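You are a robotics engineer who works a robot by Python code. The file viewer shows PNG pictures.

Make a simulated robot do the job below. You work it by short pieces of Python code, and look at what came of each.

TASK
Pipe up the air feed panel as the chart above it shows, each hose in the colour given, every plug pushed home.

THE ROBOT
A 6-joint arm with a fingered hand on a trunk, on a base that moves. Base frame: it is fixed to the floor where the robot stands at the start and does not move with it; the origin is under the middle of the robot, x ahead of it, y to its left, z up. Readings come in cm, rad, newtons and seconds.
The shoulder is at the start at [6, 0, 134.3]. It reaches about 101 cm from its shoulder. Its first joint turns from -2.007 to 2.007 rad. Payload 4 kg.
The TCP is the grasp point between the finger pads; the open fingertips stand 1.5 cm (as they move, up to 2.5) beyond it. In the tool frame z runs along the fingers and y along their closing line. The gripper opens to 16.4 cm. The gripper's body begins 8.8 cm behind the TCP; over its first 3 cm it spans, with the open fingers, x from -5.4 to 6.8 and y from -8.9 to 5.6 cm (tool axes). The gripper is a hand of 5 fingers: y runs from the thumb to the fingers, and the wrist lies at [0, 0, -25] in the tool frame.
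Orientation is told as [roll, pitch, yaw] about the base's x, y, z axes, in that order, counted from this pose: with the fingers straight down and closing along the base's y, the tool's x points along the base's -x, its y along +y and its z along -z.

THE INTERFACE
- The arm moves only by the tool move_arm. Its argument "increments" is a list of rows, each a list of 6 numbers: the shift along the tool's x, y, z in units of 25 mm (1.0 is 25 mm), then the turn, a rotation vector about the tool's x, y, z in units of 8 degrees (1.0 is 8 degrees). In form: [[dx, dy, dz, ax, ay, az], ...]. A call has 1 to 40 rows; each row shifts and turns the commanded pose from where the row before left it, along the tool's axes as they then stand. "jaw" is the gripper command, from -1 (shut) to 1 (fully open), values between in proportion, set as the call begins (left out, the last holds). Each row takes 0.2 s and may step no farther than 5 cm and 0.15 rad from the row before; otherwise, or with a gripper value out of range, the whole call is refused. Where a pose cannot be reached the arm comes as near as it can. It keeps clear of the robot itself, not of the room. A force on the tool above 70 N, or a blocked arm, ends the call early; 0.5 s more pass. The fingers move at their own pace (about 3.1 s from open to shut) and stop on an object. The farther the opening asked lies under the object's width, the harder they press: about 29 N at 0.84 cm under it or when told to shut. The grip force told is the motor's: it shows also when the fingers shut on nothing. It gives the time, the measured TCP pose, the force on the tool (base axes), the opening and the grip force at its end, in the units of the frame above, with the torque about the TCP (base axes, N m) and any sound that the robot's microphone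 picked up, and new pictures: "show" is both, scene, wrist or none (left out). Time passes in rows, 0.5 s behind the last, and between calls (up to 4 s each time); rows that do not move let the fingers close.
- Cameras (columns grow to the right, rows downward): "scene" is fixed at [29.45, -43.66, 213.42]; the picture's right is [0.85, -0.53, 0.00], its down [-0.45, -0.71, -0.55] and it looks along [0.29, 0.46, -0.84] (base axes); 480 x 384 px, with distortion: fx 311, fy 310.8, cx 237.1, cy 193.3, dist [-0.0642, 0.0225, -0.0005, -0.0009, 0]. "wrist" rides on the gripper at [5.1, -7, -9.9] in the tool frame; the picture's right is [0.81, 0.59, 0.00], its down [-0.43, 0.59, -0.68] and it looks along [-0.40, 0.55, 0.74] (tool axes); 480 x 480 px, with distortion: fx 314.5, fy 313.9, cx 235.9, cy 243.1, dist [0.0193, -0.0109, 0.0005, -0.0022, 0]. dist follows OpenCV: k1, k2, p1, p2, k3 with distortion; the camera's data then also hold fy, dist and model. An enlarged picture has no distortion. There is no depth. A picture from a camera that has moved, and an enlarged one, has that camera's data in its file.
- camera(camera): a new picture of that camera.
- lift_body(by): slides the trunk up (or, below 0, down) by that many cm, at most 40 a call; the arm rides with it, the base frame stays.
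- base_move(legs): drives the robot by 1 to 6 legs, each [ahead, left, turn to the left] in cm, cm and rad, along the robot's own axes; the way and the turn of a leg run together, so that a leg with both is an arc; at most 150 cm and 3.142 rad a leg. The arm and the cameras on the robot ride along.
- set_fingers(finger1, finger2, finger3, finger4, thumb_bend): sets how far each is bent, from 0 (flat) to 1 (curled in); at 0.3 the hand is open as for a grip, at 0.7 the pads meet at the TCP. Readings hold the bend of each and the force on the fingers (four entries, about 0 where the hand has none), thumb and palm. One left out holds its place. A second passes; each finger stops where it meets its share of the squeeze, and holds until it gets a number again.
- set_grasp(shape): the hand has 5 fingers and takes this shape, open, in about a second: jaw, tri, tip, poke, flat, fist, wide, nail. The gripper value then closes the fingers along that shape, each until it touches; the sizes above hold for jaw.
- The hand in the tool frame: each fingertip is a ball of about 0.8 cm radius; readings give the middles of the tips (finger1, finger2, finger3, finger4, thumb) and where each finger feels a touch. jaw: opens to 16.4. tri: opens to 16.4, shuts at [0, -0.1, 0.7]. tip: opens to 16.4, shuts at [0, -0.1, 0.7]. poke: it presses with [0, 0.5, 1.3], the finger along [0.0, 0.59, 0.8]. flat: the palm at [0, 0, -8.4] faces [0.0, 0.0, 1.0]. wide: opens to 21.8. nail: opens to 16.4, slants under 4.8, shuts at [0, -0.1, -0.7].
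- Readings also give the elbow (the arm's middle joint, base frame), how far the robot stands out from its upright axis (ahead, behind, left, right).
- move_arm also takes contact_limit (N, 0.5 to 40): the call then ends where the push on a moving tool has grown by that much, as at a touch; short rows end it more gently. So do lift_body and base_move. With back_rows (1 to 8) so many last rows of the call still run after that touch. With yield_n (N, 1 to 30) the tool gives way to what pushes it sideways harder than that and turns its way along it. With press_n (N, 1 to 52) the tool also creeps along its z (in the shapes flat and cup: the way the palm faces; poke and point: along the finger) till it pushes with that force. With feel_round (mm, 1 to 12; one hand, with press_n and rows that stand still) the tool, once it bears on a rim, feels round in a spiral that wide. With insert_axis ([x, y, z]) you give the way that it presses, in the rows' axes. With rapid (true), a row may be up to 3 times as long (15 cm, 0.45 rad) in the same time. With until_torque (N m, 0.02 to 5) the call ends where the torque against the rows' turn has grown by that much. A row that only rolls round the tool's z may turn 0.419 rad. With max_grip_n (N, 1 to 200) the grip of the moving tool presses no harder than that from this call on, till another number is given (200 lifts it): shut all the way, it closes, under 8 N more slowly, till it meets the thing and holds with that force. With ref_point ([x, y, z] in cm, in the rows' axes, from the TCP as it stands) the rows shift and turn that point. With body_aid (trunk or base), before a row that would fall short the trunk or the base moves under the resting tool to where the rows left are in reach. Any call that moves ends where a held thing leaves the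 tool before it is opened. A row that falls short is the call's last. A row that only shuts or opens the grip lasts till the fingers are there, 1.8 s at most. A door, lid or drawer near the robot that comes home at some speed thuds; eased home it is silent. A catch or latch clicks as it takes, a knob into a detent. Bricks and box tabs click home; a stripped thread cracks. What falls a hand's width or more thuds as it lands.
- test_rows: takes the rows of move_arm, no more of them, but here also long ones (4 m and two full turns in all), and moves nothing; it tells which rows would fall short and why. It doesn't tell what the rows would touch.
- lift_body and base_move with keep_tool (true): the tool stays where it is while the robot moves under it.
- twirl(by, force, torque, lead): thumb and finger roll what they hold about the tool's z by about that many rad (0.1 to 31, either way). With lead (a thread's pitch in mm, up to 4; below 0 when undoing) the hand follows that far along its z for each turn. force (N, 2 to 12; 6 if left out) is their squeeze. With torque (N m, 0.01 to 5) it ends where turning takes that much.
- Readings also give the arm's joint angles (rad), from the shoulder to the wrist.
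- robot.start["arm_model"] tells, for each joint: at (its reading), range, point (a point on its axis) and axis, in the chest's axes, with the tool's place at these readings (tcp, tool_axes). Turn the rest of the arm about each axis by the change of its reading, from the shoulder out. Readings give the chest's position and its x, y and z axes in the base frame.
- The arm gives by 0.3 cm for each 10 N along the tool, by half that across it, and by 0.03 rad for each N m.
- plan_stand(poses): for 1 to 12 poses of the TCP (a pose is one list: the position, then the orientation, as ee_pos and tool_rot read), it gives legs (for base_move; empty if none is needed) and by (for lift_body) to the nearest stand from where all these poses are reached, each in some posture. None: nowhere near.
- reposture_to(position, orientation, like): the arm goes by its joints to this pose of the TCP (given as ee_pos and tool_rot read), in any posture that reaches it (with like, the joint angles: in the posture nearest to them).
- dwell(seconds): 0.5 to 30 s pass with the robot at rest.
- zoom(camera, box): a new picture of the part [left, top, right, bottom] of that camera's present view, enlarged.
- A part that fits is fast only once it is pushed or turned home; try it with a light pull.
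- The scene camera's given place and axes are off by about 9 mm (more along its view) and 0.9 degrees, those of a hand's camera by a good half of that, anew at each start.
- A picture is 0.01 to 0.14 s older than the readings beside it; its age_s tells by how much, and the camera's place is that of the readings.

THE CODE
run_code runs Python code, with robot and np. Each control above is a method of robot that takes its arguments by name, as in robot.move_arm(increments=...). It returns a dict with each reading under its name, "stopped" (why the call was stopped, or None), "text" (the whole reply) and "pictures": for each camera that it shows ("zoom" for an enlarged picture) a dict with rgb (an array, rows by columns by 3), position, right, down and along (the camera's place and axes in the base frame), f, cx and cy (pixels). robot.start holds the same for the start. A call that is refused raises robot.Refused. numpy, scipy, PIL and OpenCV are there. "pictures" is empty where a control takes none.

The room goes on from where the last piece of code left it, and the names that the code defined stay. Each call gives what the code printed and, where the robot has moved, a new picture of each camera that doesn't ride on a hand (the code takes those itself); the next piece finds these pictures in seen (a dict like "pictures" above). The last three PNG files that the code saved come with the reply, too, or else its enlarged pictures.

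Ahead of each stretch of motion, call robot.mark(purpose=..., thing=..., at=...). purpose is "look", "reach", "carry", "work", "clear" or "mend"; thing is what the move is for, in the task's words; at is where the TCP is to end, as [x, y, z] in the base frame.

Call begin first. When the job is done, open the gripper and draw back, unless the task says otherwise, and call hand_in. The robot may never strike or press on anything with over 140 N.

Request:
begin()

```text
The code runs in /workdir/runs/start0.
clock: 0.0
ee_pos: [31.65, 30.55, 142.34]
tool_rot: [0.004, -0.003, 0.0]
wrist_force: [-0.9, 1.0, -0.1]
torque: [-0.01, -0.01, 0.0]
grip_width: 16.41
gripper_force: 0.0
shape: jaw
bend: [0.3, 0.3, 0.3, 0.3, 0.3]
finger forces: [0.0, 0.1, 0.0, 0.0, 0.0, 0.0]
fingertips: [[8.5, -2.84, 0.72], [5.3, 7.28, 0.72], [-5.36, 7.29, 0.67], [-8.52, -2.82, 0.7], [-0.05, -9.04, 0.72]]
joint angles: [-0.867, -0.14, 0.0, 1.864, 0.0, 1.41, -0.703]
elbow: [5.26, -0.81, 170.0]
trunk travel left (down, up): [-87.1, 11.9]
robot x, y, heading: [-0.04, 0.05, 0.005]
stands out: [41.4, 30.8, 39.0, 30.8]
chest position: [0.09, 0.16, 134.27]
chest axes: [[1.0, 0.0, -0.0003], [0.0, 1.0, -0.0016], [0.0003, 0.0016, 1.0]]
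at 0 s; pictures: scene
```

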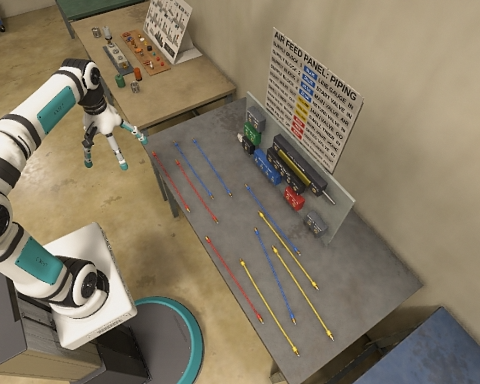

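```python
import numpy as np, cv2
from PIL import Image
print(robot.start.keys())
for k,v in robot.start.items():
    if k not in('pictures','text'): print(k,v)
def save(p,name,scale=1):
    im=Image.fromarray(p['rgb'])
    if scale!=1: im=im.resize((int(im.width*scale),int(im.height*scale)),Image.LANCZOS)
    im.save(name)
def info(p): return {k:v for k,v in p.items() if k!='rgb'}
r=robot.zoom(camera='scene',box=[255,15,385,180]); z1=r['pictures']['zoom']; print(z1['rgb'].shape,info(z1)); save(z1,'a.png',2)
r=robot.zoom(camera='scene',box=[220,85,370,255]); z2=r['pictures']['zoom']; save(z2,'b.png',2)
r=robot.camera(camera='wrist'); w=r['pictures']['wrist']; print(info(w)); save(w,'c.png',2)
```

```text
dict_keys(['stopped', 'text', 'clock', 'ee_pos', 'tool_rot', 'wrist_force', 'torque', 'grip_width', 'gripper_force', 'shape', 'bend', 'finger forces', 'fingertips', 'joint angles', 'elbow', 'trunk travel left (down, up)', 'robot x, y, heading', 'stands out', 'chest position', 'chest axes', 'pictures', 'arm_model'])
stopped None
clock 0.0
ee_pos [31.65, 30.55, 142.34]
tool_rot [0.004, -0.003, 0.0]
wrist_force [-0.9, 1.0, -0.1]
torque [-0.01, -0.01, 0.0]
grip_width 16.41
gripper_force 0.0
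shape jaw
bend [0.3, 0.3, 0.3, 0.3, 0.3]
finger forces [0.0, 0.1, 0.0, 0.0, 0.0, 0.0]
fingertips [[8.5, -2.84, 0.72], [5.3, 7.28, 0.72], [-5.36, 7.29, 0.67], [-8.52, -2.82, 0.7], [-0.05, -9.04, 0.72]]
joint angles [-0.867, -0.14, 0.0, 1.864, 0.0, 1.41, -0.703]
elbow [5.26, -0.81, 170.0]
trunk travel left (down, up) [-87.1, 11.9]
robot x, y, heading [-0.04, 0.05, 0.005]
stands out [41.4, 30.8, 39.0, 30.8]
chest position [0.09, 0.16, 134.27]
chest axes [[1.0, 0.0, -0.0003], [0.0, 1.0, -0.0016], [0.0003, 0.0016, 1.0]]
arm_model {'at': [-0.8683, -0.13928, 0.0, 1.86384, 0.00035, 1.41005, -0.70267], 'range': [[-1.95477, 1.95477], [-0.31416, 2.70526], [0.0, 0.0], [0.03491, 2.56563], [-2.86234, 2.86234], [-1.41372, 1.41372], [-3.00197, 3.00197]], 'point': [[5.97, -0.19, -9.97], [5.96, -0.21, 0.03], [5.01, -1.35, 10.51], [5.28, -1.06, 35.51], [13.93, 9.15, 37.4], [31.48, 29.89, 33.22], [31.51, 29.94, 26.22]], 'axis': [[0.0003, 0.0016, -1.0], [-0.7632, 0.6462, 0.0008], [0.0, 0.0, 0.0], [-0.7632, 0.6462, 0.0008], [0.6386, 0.7544, -0.1518], [-0.7632, 0.6462, 0.0011], [0.0046, 0.0072, -1.0]], 'slides': [False, False, False, False, False, False, False], 'tcp': [31.6, 30.07, 8.22], 'tool_axes': [[-1.0, 0.0, -0.0046], [0.0, 1.0, 0.0072], [0.0046, 0.0072, -1.0]]}
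(384, 480, 3) {'position': array([ 29.45, -43.66, 213.42]), 'right': array([ 0.8465, -0.5323,  0.    ]), 'down': array([-0.4452, -0.708 , -0.5481]), 'along': array([ 0.2918,  0.464 , -0.8364]), 'f': 699.8, 'cx': 48.0, 'cy': 413.9, 'age_s': 0.037}
{'position': array([ 26.63,  23.31, 152.19]), 'right': array([-8.090e-01,  5.878e-01,  2.000e-04]), 'down': array([0.4308, 0.5929, 0.6804]), 'along': array([ 0.3998,  0.5505, -0.7328]), 'f': 314.5, 'cx': 235.9, 'cy': 243.1, 'fy': 313.9, 'dist': array([ 0.0193, -0.0109,  0.0005, -0.0022,  0.    ]), 'model': 'radial', 'age_s': 0.032}
at 0 s; pictures: a.png, b.png, c.png
```

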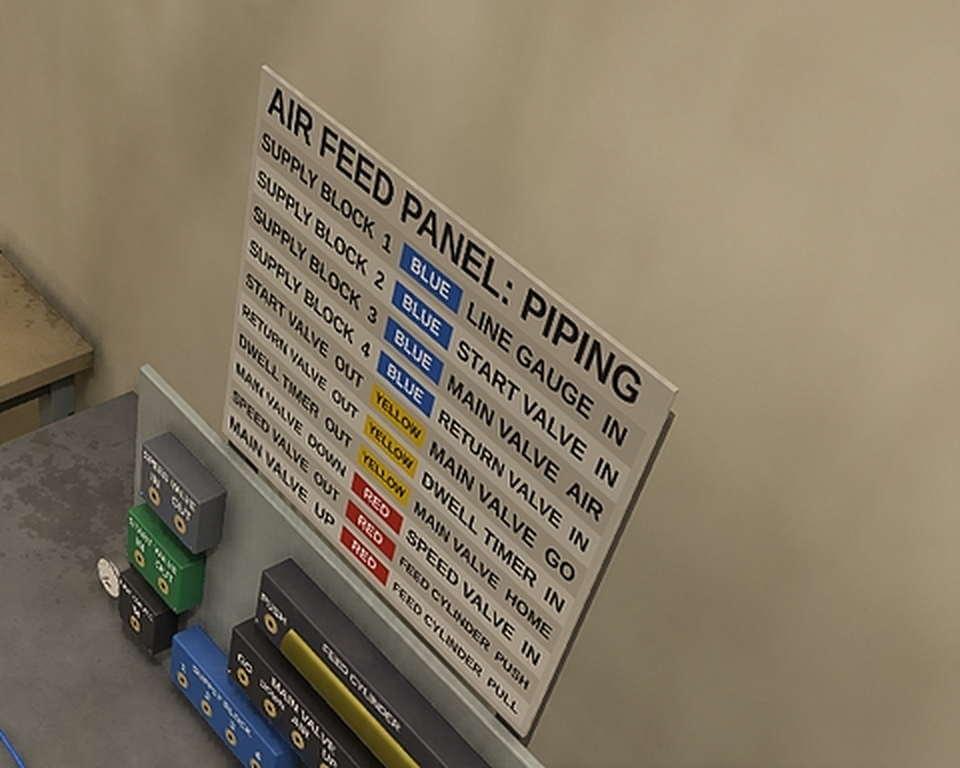

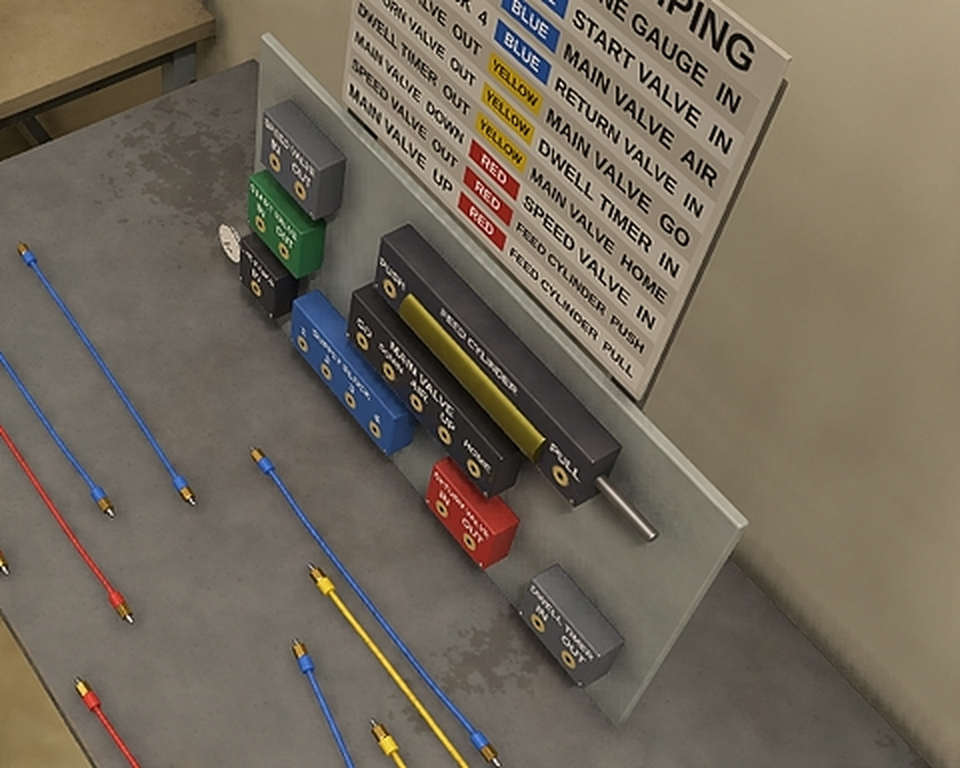

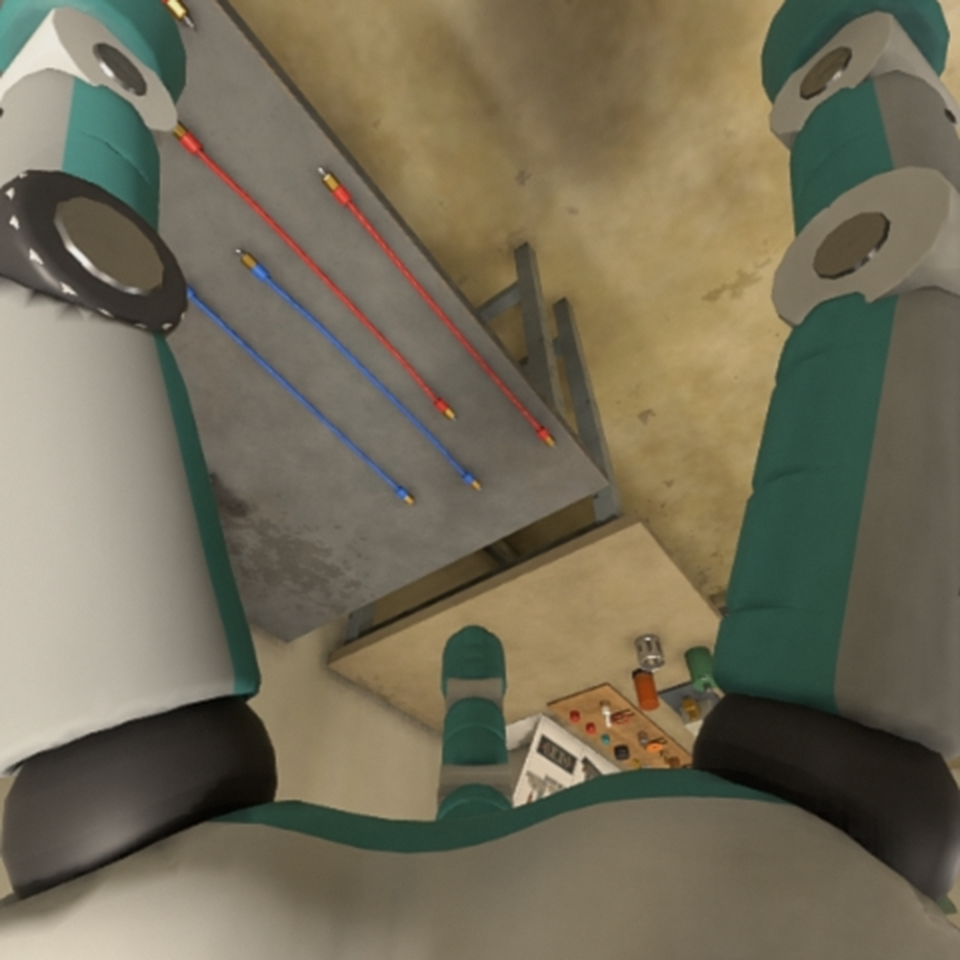

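```python
r=robot.zoom(camera='scene',box=[225,95,305,185]); z3=r['pictures']['zoom']; save(z3,'a.png',2)
r=robot.zoom(camera='scene',box=[265,160,345,245]); z4=r['pictures']['zoom']; save(z4,'b.png',2)
r=robot.zoom(camera='scene',box=[130,110,430,384]); z5=r['pictures']['zoom']; save(z5,'c.png',2)
S0=robot.start['pictures']['scene']; print(info(S0))
```

```text
{'position': array([ 29.45, -43.66, 213.42]), 'right': array([ 0.8465, -0.5323,  0.    ]), 'down': array([-0.4452, -0.708 , -0.5481]), 'along': array([ 0.2918,  0.464 , -0.8364]), 'f': 311.0, 'cx': 237.1, 'cy': 193.3, 'fy': 310.8, 'dist': array([-0.0642,  0.0225, -0.0005, -0.0009,  0.    ]), 'model': 'radial', 'age_s': 0.037}
at 0 s; pictures: a.png, b.png, c.png
```

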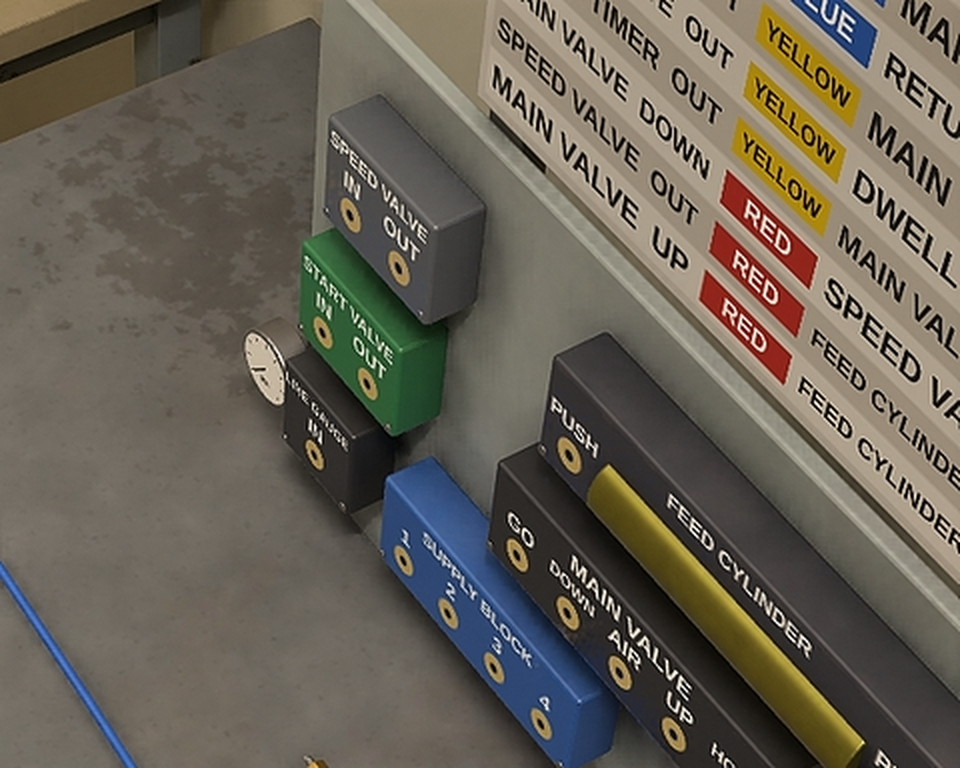

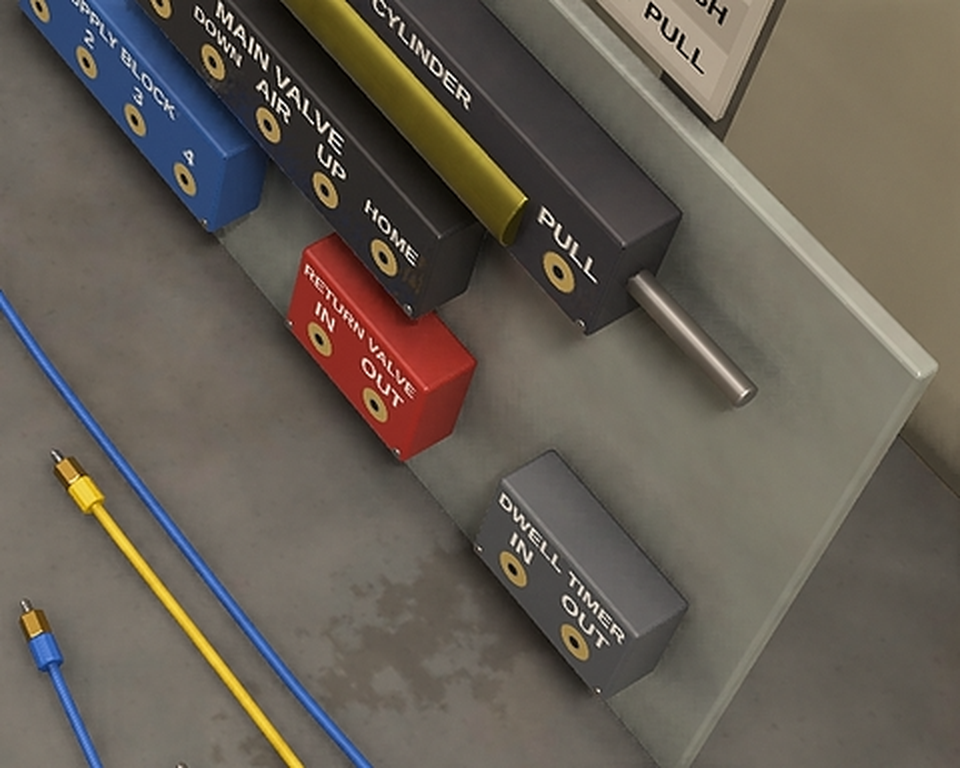

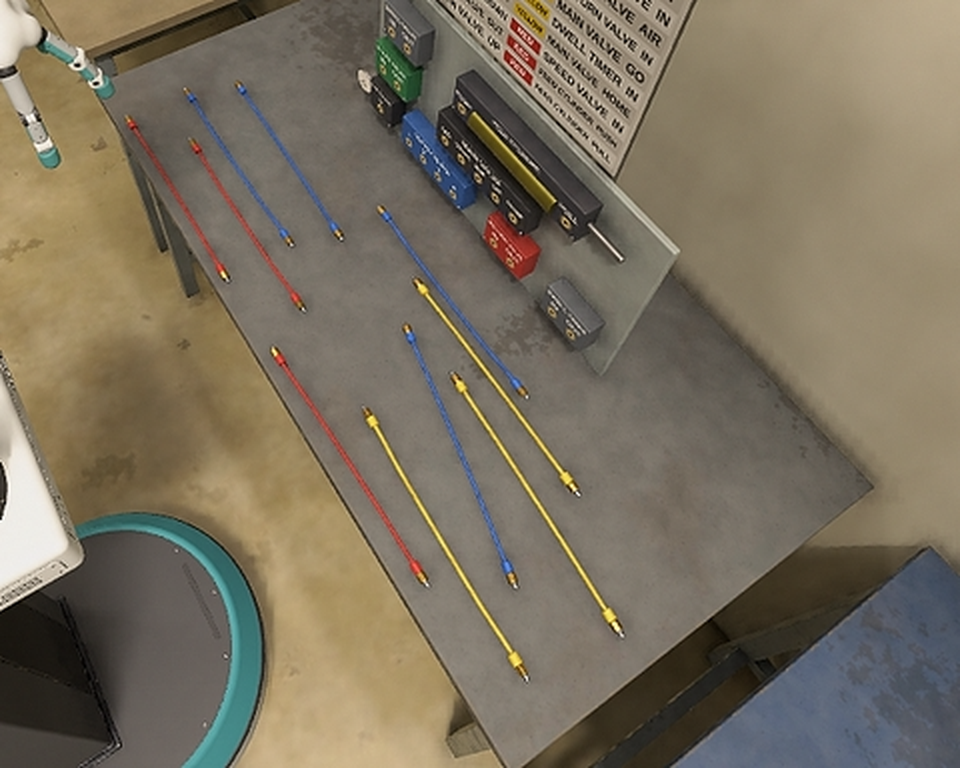

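```python
from scipy.spatial.transform import Rotation as Rot
np.set_printoptions(precision=3,suppress=True,linewidth=160)
def camR(p): return np.array([p['right'],p['down'],p['along']],float).T
def Kd(p):
    K=np.array([[p['f'],0,p['cx']],[0,p.get('fy',p['f']),p['cy']],[0,0,1.]]); d=np.array(p.get('dist',np.zeros(5)),float); return K,d
def ray(p,u,v,s=1):
    if s!=1: u=(u+.5)/s-.5; v=(v+.5)/s-.5
    K,d=Kd(p); x=cv2.undistortPoints(np.array([[[u,v]]],float),K,d)[0,0]
    r=camR(p)@np.array([x[0],x[1],1.]); return np.array(p['position'],float), r/np.linalg.norm(r)
def proj(p,X):
    X=np.atleast_2d(np.array(X,float)); K,d=Kd(p); Xc=(X-p['position'])@camR(p)
    return cv2.projectPoints(Xc,np.zeros(3),np.zeros(3),K,d)[0][:,0]
def onplane(r,ax,val):
    o,d=r; return o+d*(val-o[ax])/d[ax]
def tri(rs):
    A=np.zeros((3,3));b=np.zeros(3)
    for o,d in rs:
        M=np.eye(3)-np.outer(d,d);A+=M;b+=M@o
    X=np.linalg.solve(A,b)
    return X,[round(float(np.linalg.norm(np.cross(X-o,d))),2) for o,d in rs]
w0=w
r=robot.zoom(camera='wrist',box=[80,50,310,280]); wz=r['pictures']['zoom']; save(wz,'a.png',2)
r=robot.zoom(camera='scene',box=[140,130,255,235]); z6=r['pictures']['zoom']; save(z6,'b.png',2)
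r=robot.zoom(camera='wrist',box=[140,70,200,130]); wz2=r['pictures']['zoom']; save(wz2,'c.png',2)
print(info(wz),info(z6),info(wz2))
```

```text
{'position': array([ 26.63,  23.31, 152.19]), 'right': array([-0.809,  0.588,  0.   ]), 'down': array([0.431, 0.593, 0.68 ]), 'along': array([ 0.4  ,  0.55 , -0.733]), 'f': 657.5, 'cx': 324.1, 'cy': 402.7, 'age_s': 0.032} {'position': array([ 29.45, -43.66, 213.42]), 'right': array([ 0.847, -0.532,  0.   ]), 'down': array([-0.445, -0.708, -0.548]), 'along': array([ 0.292,  0.464, -0.836]), 'f': 1128.2, 'cx': 384.9, 'cy': 231.5, 'age_s': 0.037} {'position': array([ 26.63,  23.31, 152.19]), 'right': array([-0.809,  0.588,  0.   ]), 'down': array([0.431, 0.593, 0.68 ]), 'along': array([ 0.4  ,  0.55 , -0.733]), 'f': 2523.3, 'cx': 764.5, 'cy': 1384.8, 'age_s': 0.032}
at 0 s; pictures: a.png, b.png, c.png
```

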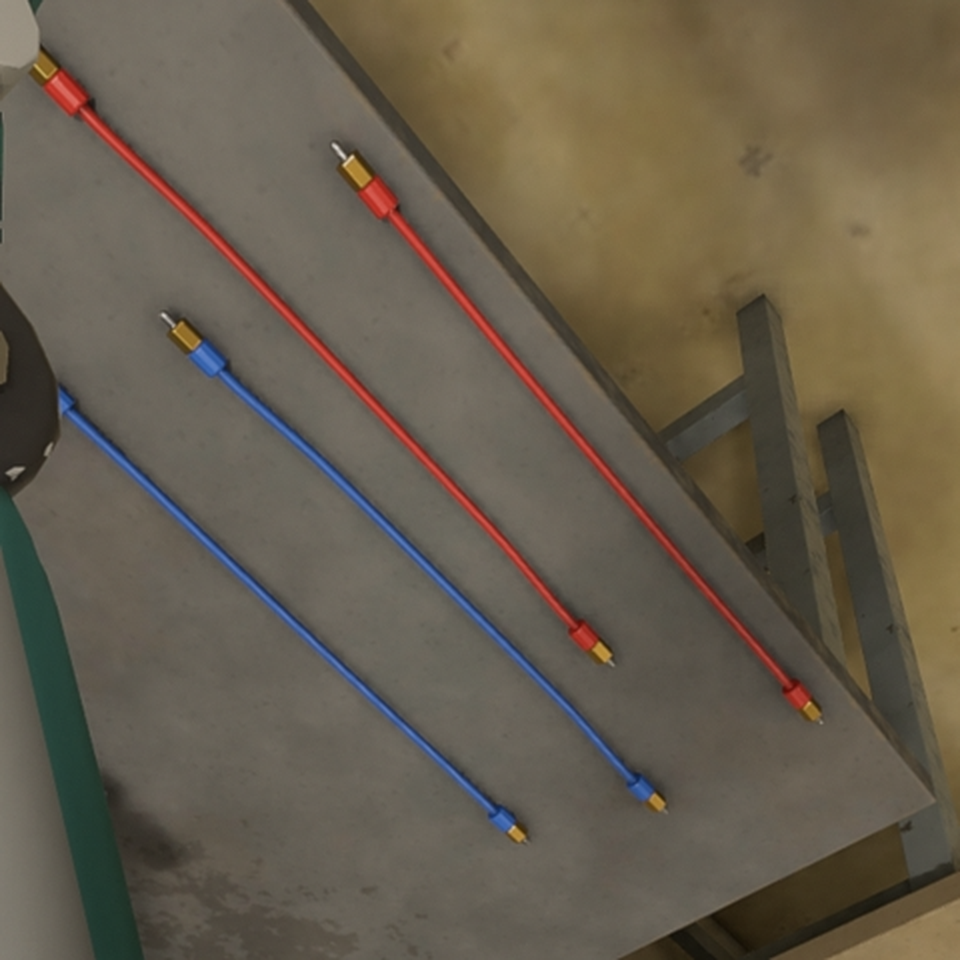

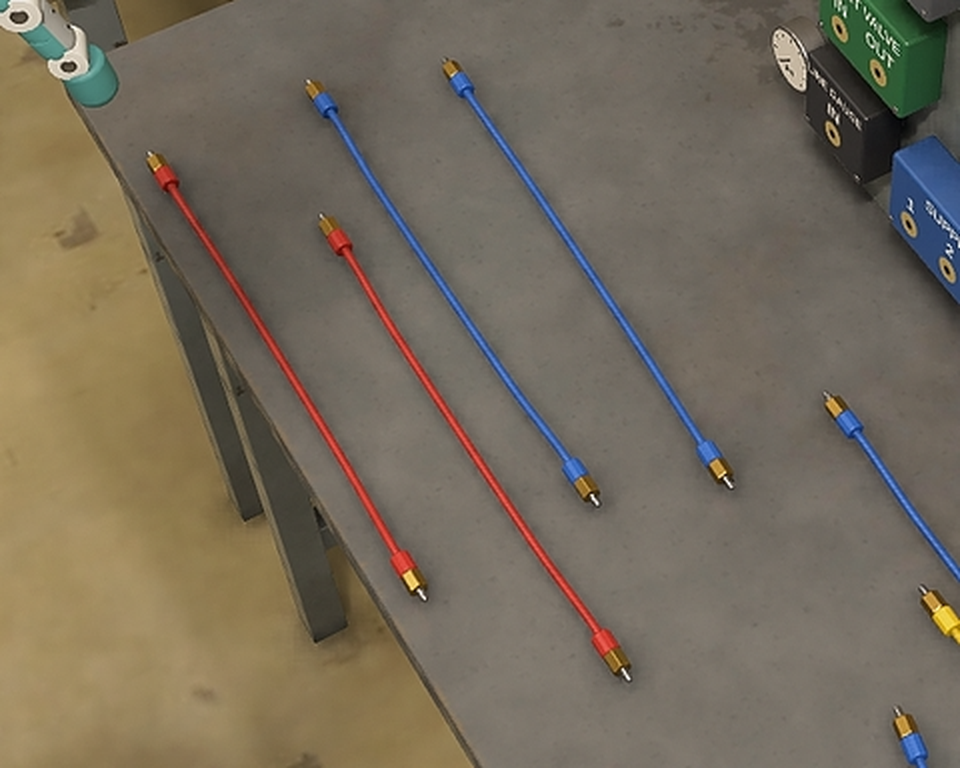

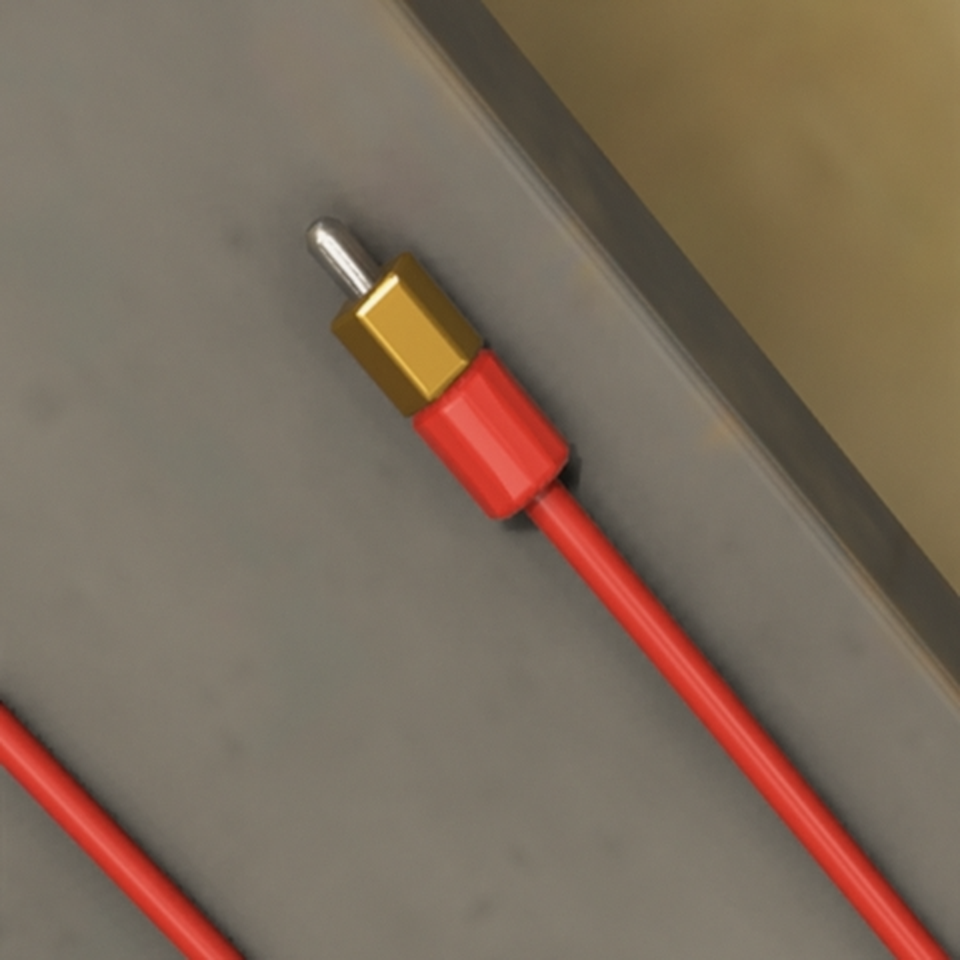

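```python
pairs={'r1n':((366,185),(407,571)),'r1f':((804,703),(160,169)),'r2n':((55,80),(610,651)),'r2f':((594,645),(334,234)),'b1n':((196,346),(580,480)),'b1f':((649,795),(319,97)),'b2f':((510,827),(456,76))}
for k,(a,b) in pairs.items():
    print(k,tri([ray(wz,*a,2),ray(z6,*b,2)]))
```

```text
r1n (array([49.349, 32.15 , 86.906]), [0.22, 0.22])
r1f (array([48.914, 70.266, 88.456]), [0.45, 0.45])
r2n (array([57.924, 20.662, 85.726]), [0.31, 0.31])
r2f (array([57.496, 60.04 , 86.442]), [0.22, 0.22])
b1n (array([62.504, 32.847, 85.941]), [0.13, 0.13])
b1f (array([62.409, 72.639, 86.062]), [0.41, 0.41])
b2f (array([72.454, 69.774, 85.348]), [0.32, 0.32])
at 0 s; pictures: none, as the robot has not moved
```

```python
zt=85.3
for n,(u,v) in {'panel foot R':(622,724)}.items(): print(n,onplane(ray(z2,u,v,2),2,zt))
for n,(u,v) in {'foot a':(225,243),'foot b':(470,537),'foot c':(620,715),'foot d':(655,765)}.items(): print(n,onplane(ray(z4,u,v,2),2,zt))
print(onplane(ray(z3,360,530,2),2,zt))
for n,(u,v) in {'t1':(873,487),'t2':(515,775),'t3':(105,82),'t4':(420,622)}.items(): print(n,onplane(ray(z5,u,v,2),2,zt))
H={'r1':((129,122),(225,276)),'r2':((195,144),(300,305)),'b1':((189,94),(289,240)),'b2':((241,88),(339,234)),'b3':((383,212),(522,391)),'y1':((419,284),(571,486)),'b4':((408,331),(512,577)),'y2':((458,381),(616,624)),'r3':((277,353),(421,576)),'y3':((369,416),(520,668))}
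for k,(a,b) in H.items():
    A=onplane(ray(z5,*a,2),2,86);B=onplane(ray(z5,*b,2),2,86);print(k,A,B,np.linalg.norm(A-B))
# plug size
P=lambda u,v:onplane(ray(wz2,u,v,2),2,86.0)
tip=P(316,219);h0=P(370,288);h1=P(449,383);s1=P(537,490)
print(np.linalg.norm(tip-h0),np.linalg.norm(h0-h1),np.linalg.norm(h1-s1),'w',np.linalg.norm(P(331,326)-P(408,253)),np.linalg.norm(P(497,519)-P(570,455)),'pin',np.linalg.norm(P(330,272)-P(360,247)),'hose',np.linalg.norm(P(600,595)-P(628,570)))
```

```text
panel foot R [ 93.456 -17.735  85.3  ]
foot a [93.077 20.065 85.3  ]
foot b [92.893 -1.791 85.3  ]
foot c [ 92.864 -13.726  85.3  ]
foot d [ 92.556 -16.728  85.3  ]
[92.871 43.178 85.3  ]
t1 [115.783 -53.677  85.3  ]
t2 [ 46.93  -53.805  85.3  ]
t3 [49.672 86.337 85.3  ]
t4 [ 46.81  -32.522  85.3  ]
r1 [49.373 73.066 86.   ] [49.286 31.442 86.   ] 41.62377141690125
r2 [57.975 61.044 86.   ] [57.537 19.464 86.   ] 41.58202350400513
b1 [62.712 73.461 86.   ] [62.489 31.992 86.   ] 41.46971999759121
b2 [72.423 69.292 86.   ] [70.789 28.296 86.   ] 41.028841654438466
b3 [80.173 28.105 86.   ] [ 79.998 -13.185  86.   ] 41.290632047737866
y1 [77.16  12.012 86.   ] [ 76.749 -29.195  86.   ] 41.208642129545325
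b4 [70.448  5.502 86.   ] [ 61.181 -34.722  86.   ] 41.27744112785664
y2 [72.275 -6.289 86.   ] [ 69.609 -47.28   86.   ] 41.07809998426411
r3 [49.811 13.703 86.   ] [ 50.252 -27.69   86.   ] 41.39601461573574
y3 [56.837 -3.598 86.   ] [ 54.935 -44.488  86.   ] 40.93431069955448
0.9517525108295506 1.3712013946601067 1.5775937271621947 w 1.3666191771656953 1.2842770689811038 pin 0.5020474112922387 hose 0.5028223666105162
at 0 s; pictures: none, as the robot has not moved
```

```python
# block depth: top edge corner front vs back (same y,z)
def depth(p,front,back,xb=93.0):
    B=onplane(ray(p,*back,2),0,xb); F=onplane(ray(p,*front,2),2,B[2]); return B,F
print(depth(z4,(503,478),(553,450))); print(depth(z4,(640,641),(688,607)));print(depth(z3,(332,118),(381,95)));print(depth(z3,(555,357),(605,333)));print(depth(z4,(625,247),(682,212)));print(depth(z3,(388,478),(430,457)))
def rect(ps,x,y0,y1,zz0,zz1,ppc):
    ys=np.arange(y0,y1,-1/ppc); zs=np.arange(zz1,zz0,-1/ppc); Y,Z=np.meshgrid(ys,zs)
    X=np.stack([np.full(Y.size,x),Y.ravel(),Z.ravel()],1); out=np.zeros(Y.shape+(3,),np.uint8)
    for p in ps:
        uv=proj(p,X).reshape(Y.shape+(2,)).astype(np.float32); h,w_=p['rgb'].shape[:2]
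        m=(uv[...,0]>0)&(uv[...,0]<w_-1)&(uv[...,1]>0)&(uv[...,1]<h-1)
        im=cv2.remap(p['rgb'],uv[...,0],uv[...,1],cv2.INTER_CUBIC); out[m]=im[m]
    return out
Image.fromarray(rect([z2,z3,z4],89.0,62,-22,83,122,16)).save('a.png')
Image.fromarray(rect([z1],94.0,50,-15,115,165,16)).save('b.png')
```

```text
(array([93.   , -4.336, 97.933]), array([89.985, -4.261, 97.933]))
(array([ 93.   , -14.108,  97.683]), array([ 89.959, -14.259,  97.683]))
(array([ 93.   ,  43.736, 119.834]), array([ 89.871,  43.634, 119.834]))
(array([ 93.   ,  24.034, 119.479]), array([ 89.992,  24.041, 119.479]))
(array([ 93.   ,  -5.711, 119.457]), array([ 89.856,  -5.8  , 119.457]))
(array([93.   , 36.906, 98.108]), array([90.045, 36.874, 98.108]))
at 0 s; pictures: a.png, b.png
```

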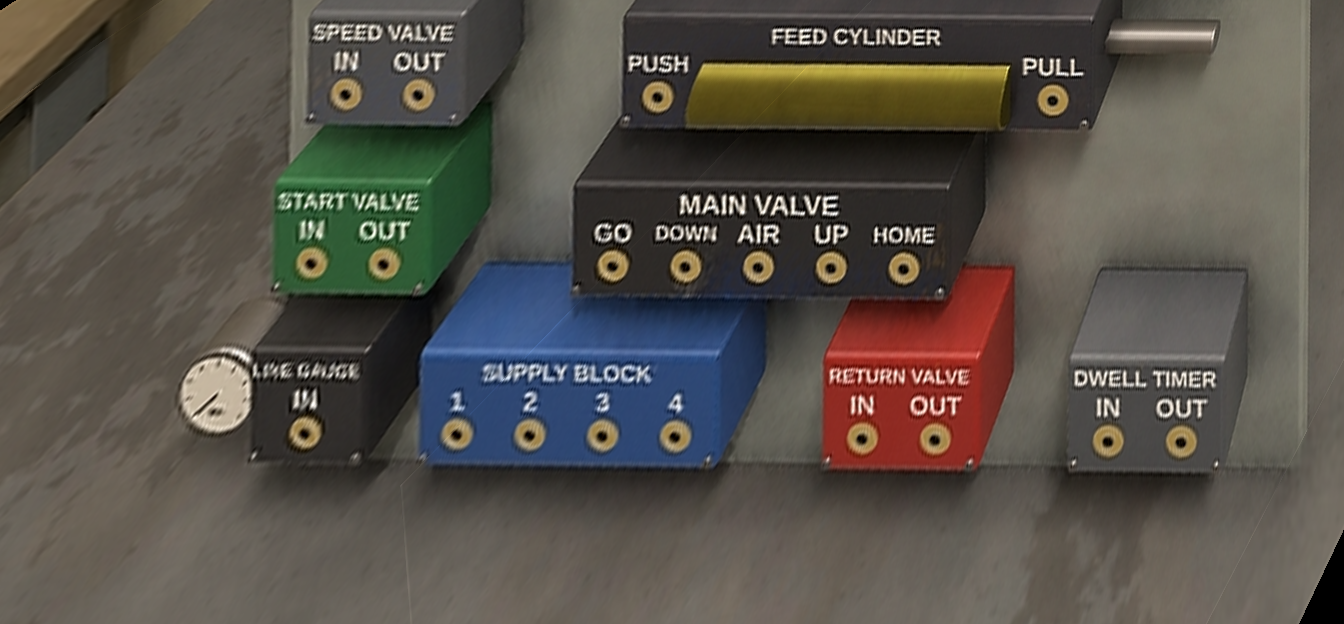

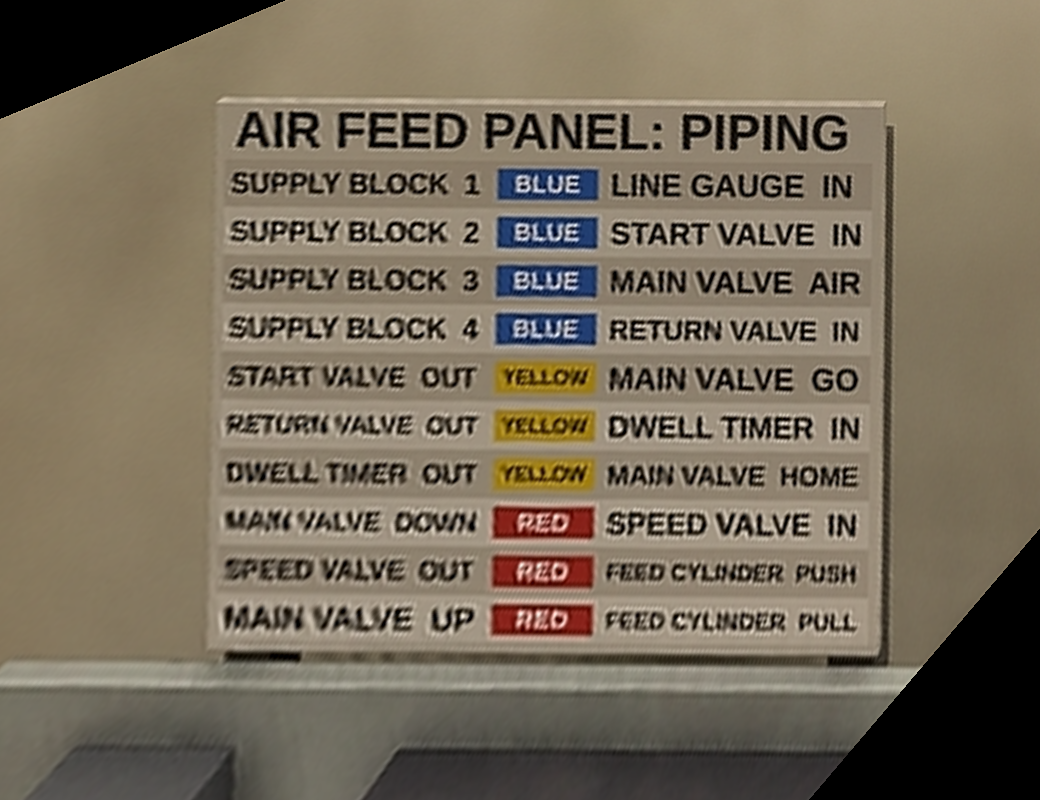

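```python
r=robot.zoom(camera='scene',box=[65,80,175,180]); zh=r['pictures']['zoom']; save(zh,'a.png',2)
r=robot.zoom(camera='scene',box=[0,40,240,384]); save(r['pictures']['zoom'],'b.png',2)
ports_px={'SPEED_IN':(346,94),'SPEED_OUT':(418,95),'PUSH':(657,97),'PULL':(1053,100),'START_IN':(311,263),'START_OUT':(383,264),'GO':(612,266),'DOWN':(685,267),'AIR':(758,267),'UP':(831,268),'HOME':(903,269),'GAUGE':(304,433),'S1':(456,434),'S2':(529,435),'S3':(602,436),'S4':(675,436),'RET_IN':(862,439),'RET_OUT':(935,440),'DW_IN':(1108,441),'DW_OUT':(1181,442)}
C=np.array(S0['position']); PORT0={}
for k,(u,v) in ports_px.items():
    X=np.array([89.0,62-u/16,122-v/16]); PORT0[k]=onplane((C,X-C),0,90.0); print(k,PORT0[k])
```

```text
SPEED_IN [ 90.     41.786 114.491]
SPEED_OUT [ 90.     37.211 114.428]
PUSH [ 90.     22.022 114.301]
PULL [ 90.     -3.143 114.11 ]
START_IN [ 90.     44.01  103.751]
START_OUT [ 90.     39.435 103.688]
GO [ 90.     24.882 103.561]
DOWN [ 90.     20.243 103.497]
AIR [ 90.     15.604 103.497]
UP [ 90.     10.965 103.434]
HOME [ 90.      6.389 103.37 ]
GAUGE [90.    44.455 92.948]
S1 [90.    34.796 92.884]
S2 [90.    30.157 92.821]
S3 [90.    25.517 92.757]
S4 [90.    20.878 92.757]
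RET_IN [90.     8.995 92.567]
RET_OUT [90.     4.355 92.503]
DW_IN [90.    -6.639 92.439]
DW_OUT [ 90.    -11.278  92.376]
at 0 s; pictures: a.png, b.png
```

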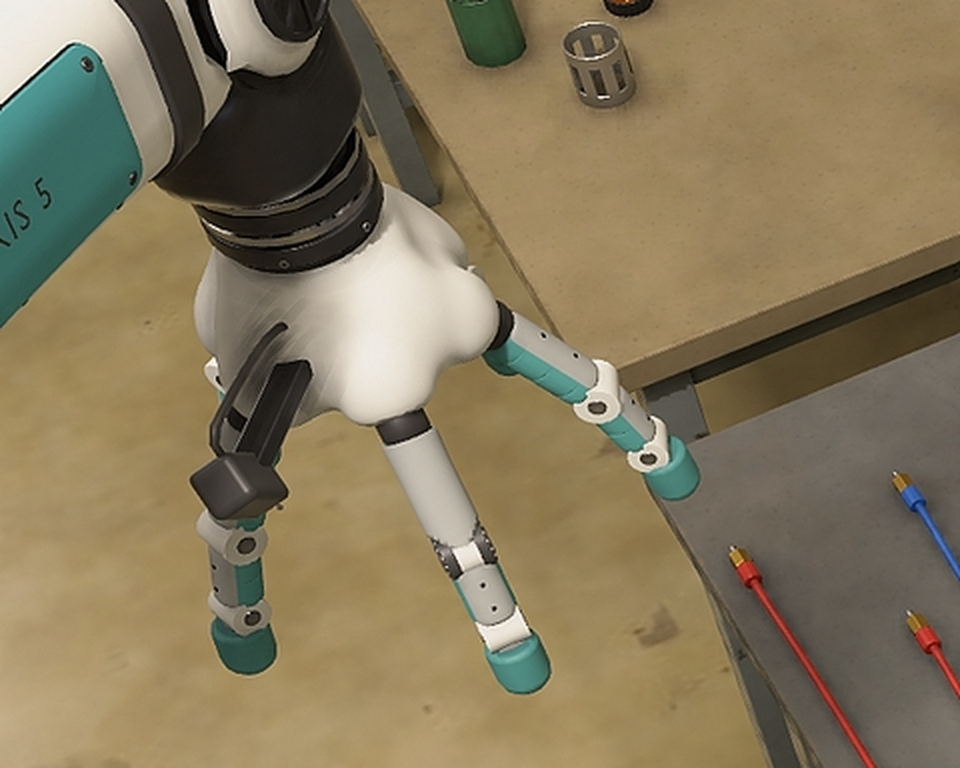

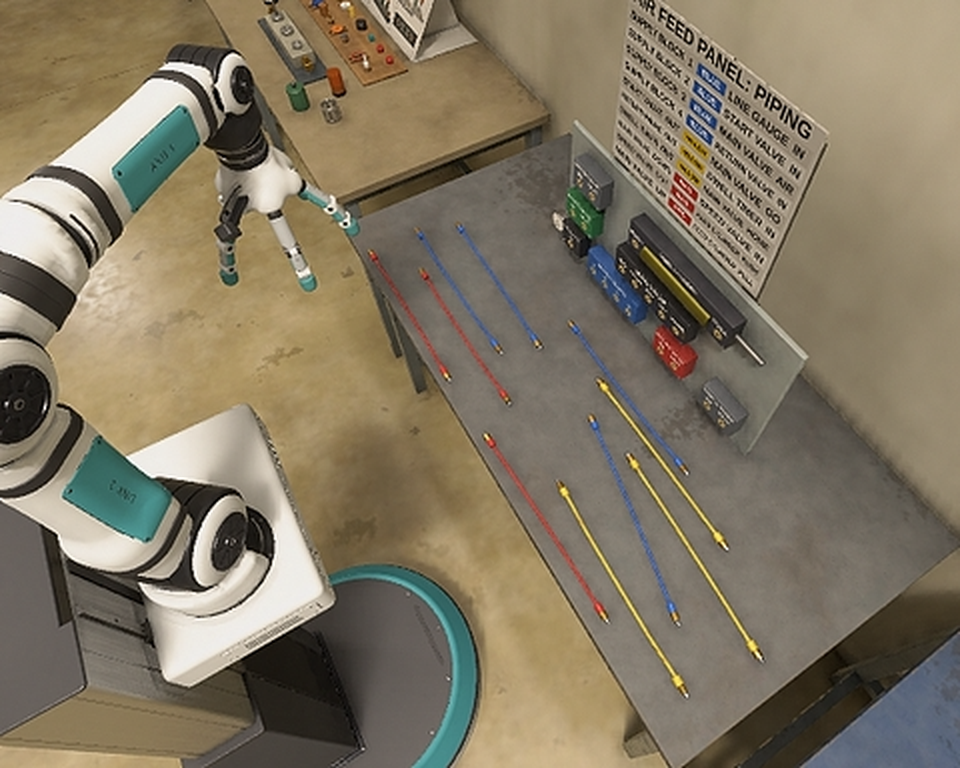

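```python
robot.mark(purpose='reach',thing='hose plug (shape the pinch)',at=[31.65,30.55,142.34])
r=robot.set_fingers(finger1=1,finger2=1,finger3=0.58,finger4=1,thumb_bend=0.58); print(r['text'])
r=robot.zoom(camera='scene',box=[65,80,175,180]); zh=r['pictures']['zoom']; save(zh,'a.png',2)
r=robot.camera(camera='wrist'); save(r['pictures']['wrist'],'b.png',2)
```

```text
clock: 2.0
ee_pos: [31.62, 30.28, 142.28]
tool_rot: [0.004, -0.003, 0.0]
wrist_force: [-0.4, -0.3, -0.1]
mean force: [-0.01, -0.05, 0.12]
torque: [0.03, 0.0, 0.02]
grip_width: 1.65
gripper_force: 0.1
shape: fingers
bend: [0.74, 0.73, 0.57, 0.74, 0.57]
finger forces: [0.0, 0.0, 0.0, 0.0, 0.1, 0.0]
fingertips: [[0.56, -0.32, -0.33], [0.21, 0.68, -0.26], [-2.01, 2.76, 0.58], [-0.58, -0.28, -0.29], [0.04, -3.4, 0.55]]
joint angles: [-0.866, -0.143, 0.0, 1.868, 0.0, 1.41, -0.705]
elbow: [5.23, -0.83, 169.66]
trunk travel left (down, up): [-87.1, 11.9]
robot x, y, heading: [-0.04, 0.05, 0.005]
stands out: [37.7, 30.8, 36.9, 30.8]
chest position: [0.08, 0.15, 134.27]
chest axes: [[1.0, 0.0, -0.0002], [0.0, 1.0, -0.0015], [0.0002, 0.0015, 1.0]]
at 2 s; pictures: scene, a.png, b.png
```

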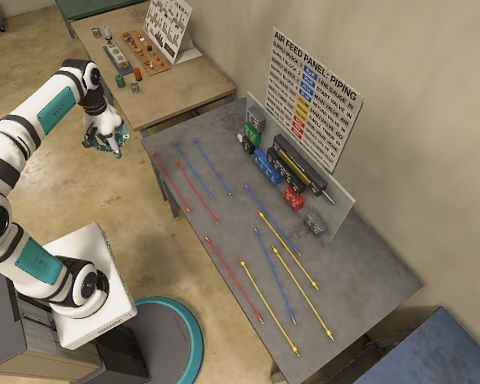

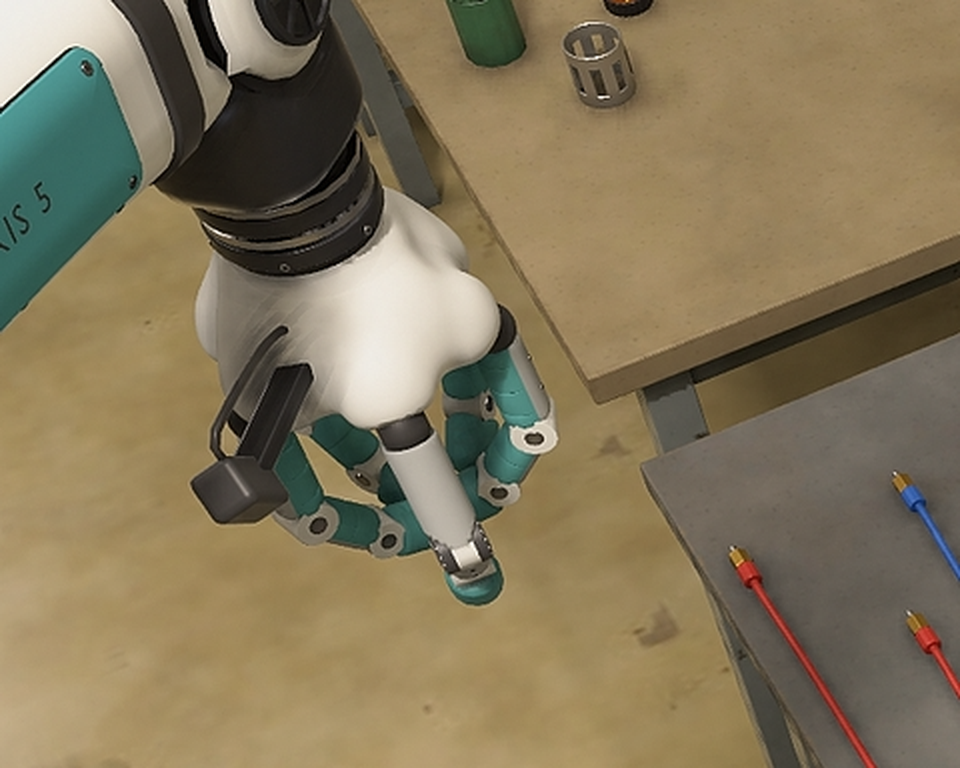

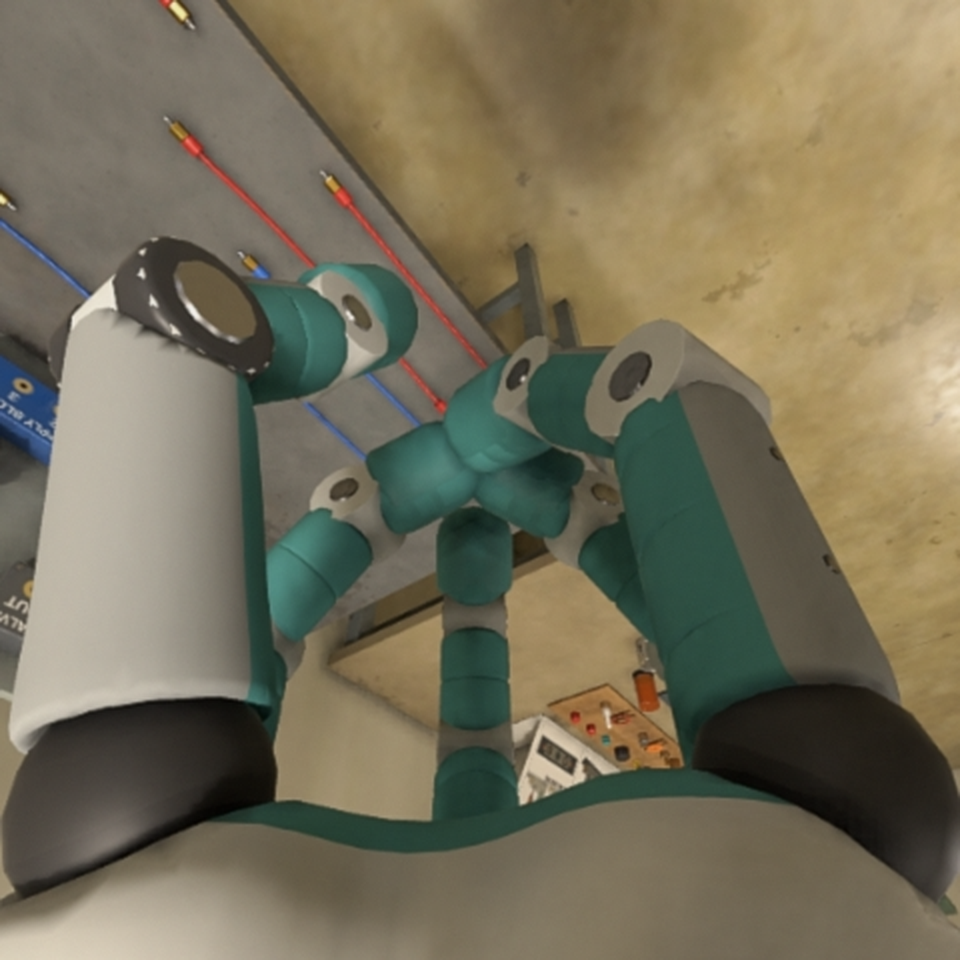

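```python
r=robot.dwell(seconds=1.0); print(r['text'])
r=robot.zoom(camera='scene',box=[65,80,175,180]); zh=r['pictures']['zoom']; save(zh,'a.png',2)
r=robot.camera(camera='wrist'); save(r['pictures']['wrist'],'b.png',2)
```

```text
clock: 3.0
ee_pos: [31.72, 30.27, 142.42]
tool_rot: [0.004, -0.003, 0.0]
wrist_force: [-0.9, -0.8, 0.6]
mean force: [0.16, 0.13, -0.03]
torque: [0.03, 0.0, 0.02]
grip_width: 1.65
gripper_force: 0.0
shape: fingers
bend: [0.75, 0.74, 0.57, 0.74, 0.57]
finger forces: [0.0, 0.0, 0.0, 0.0, 0.0, 0.0]
fingertips: [[0.4, -0.5, -0.43], [0.08, 0.72, -0.35], [-2.01, 2.76, 0.58], [-0.62, -0.25, -0.49], [0.04, -3.4, 0.55]]
joint angles: [-0.867, -0.141, 0.0, 1.866, 0.0, 1.412, -0.703]
elbow: [5.2, -0.69, 169.64]
trunk travel left (down, up): [-87.1, 11.9]
robot x, y, heading: [-0.04, 0.05, 0.005]
stands out: [37.8, 30.8, 37.0, 30.8]
chest position: [0.09, 0.16, 134.27]
chest axes: [[1.0, 0.0, -0.0003], [0.0, 1.0, -0.0016], [0.0003, 0.0016, 1.0]]
at 3 s; pictures: scene, a.png, b.png
```

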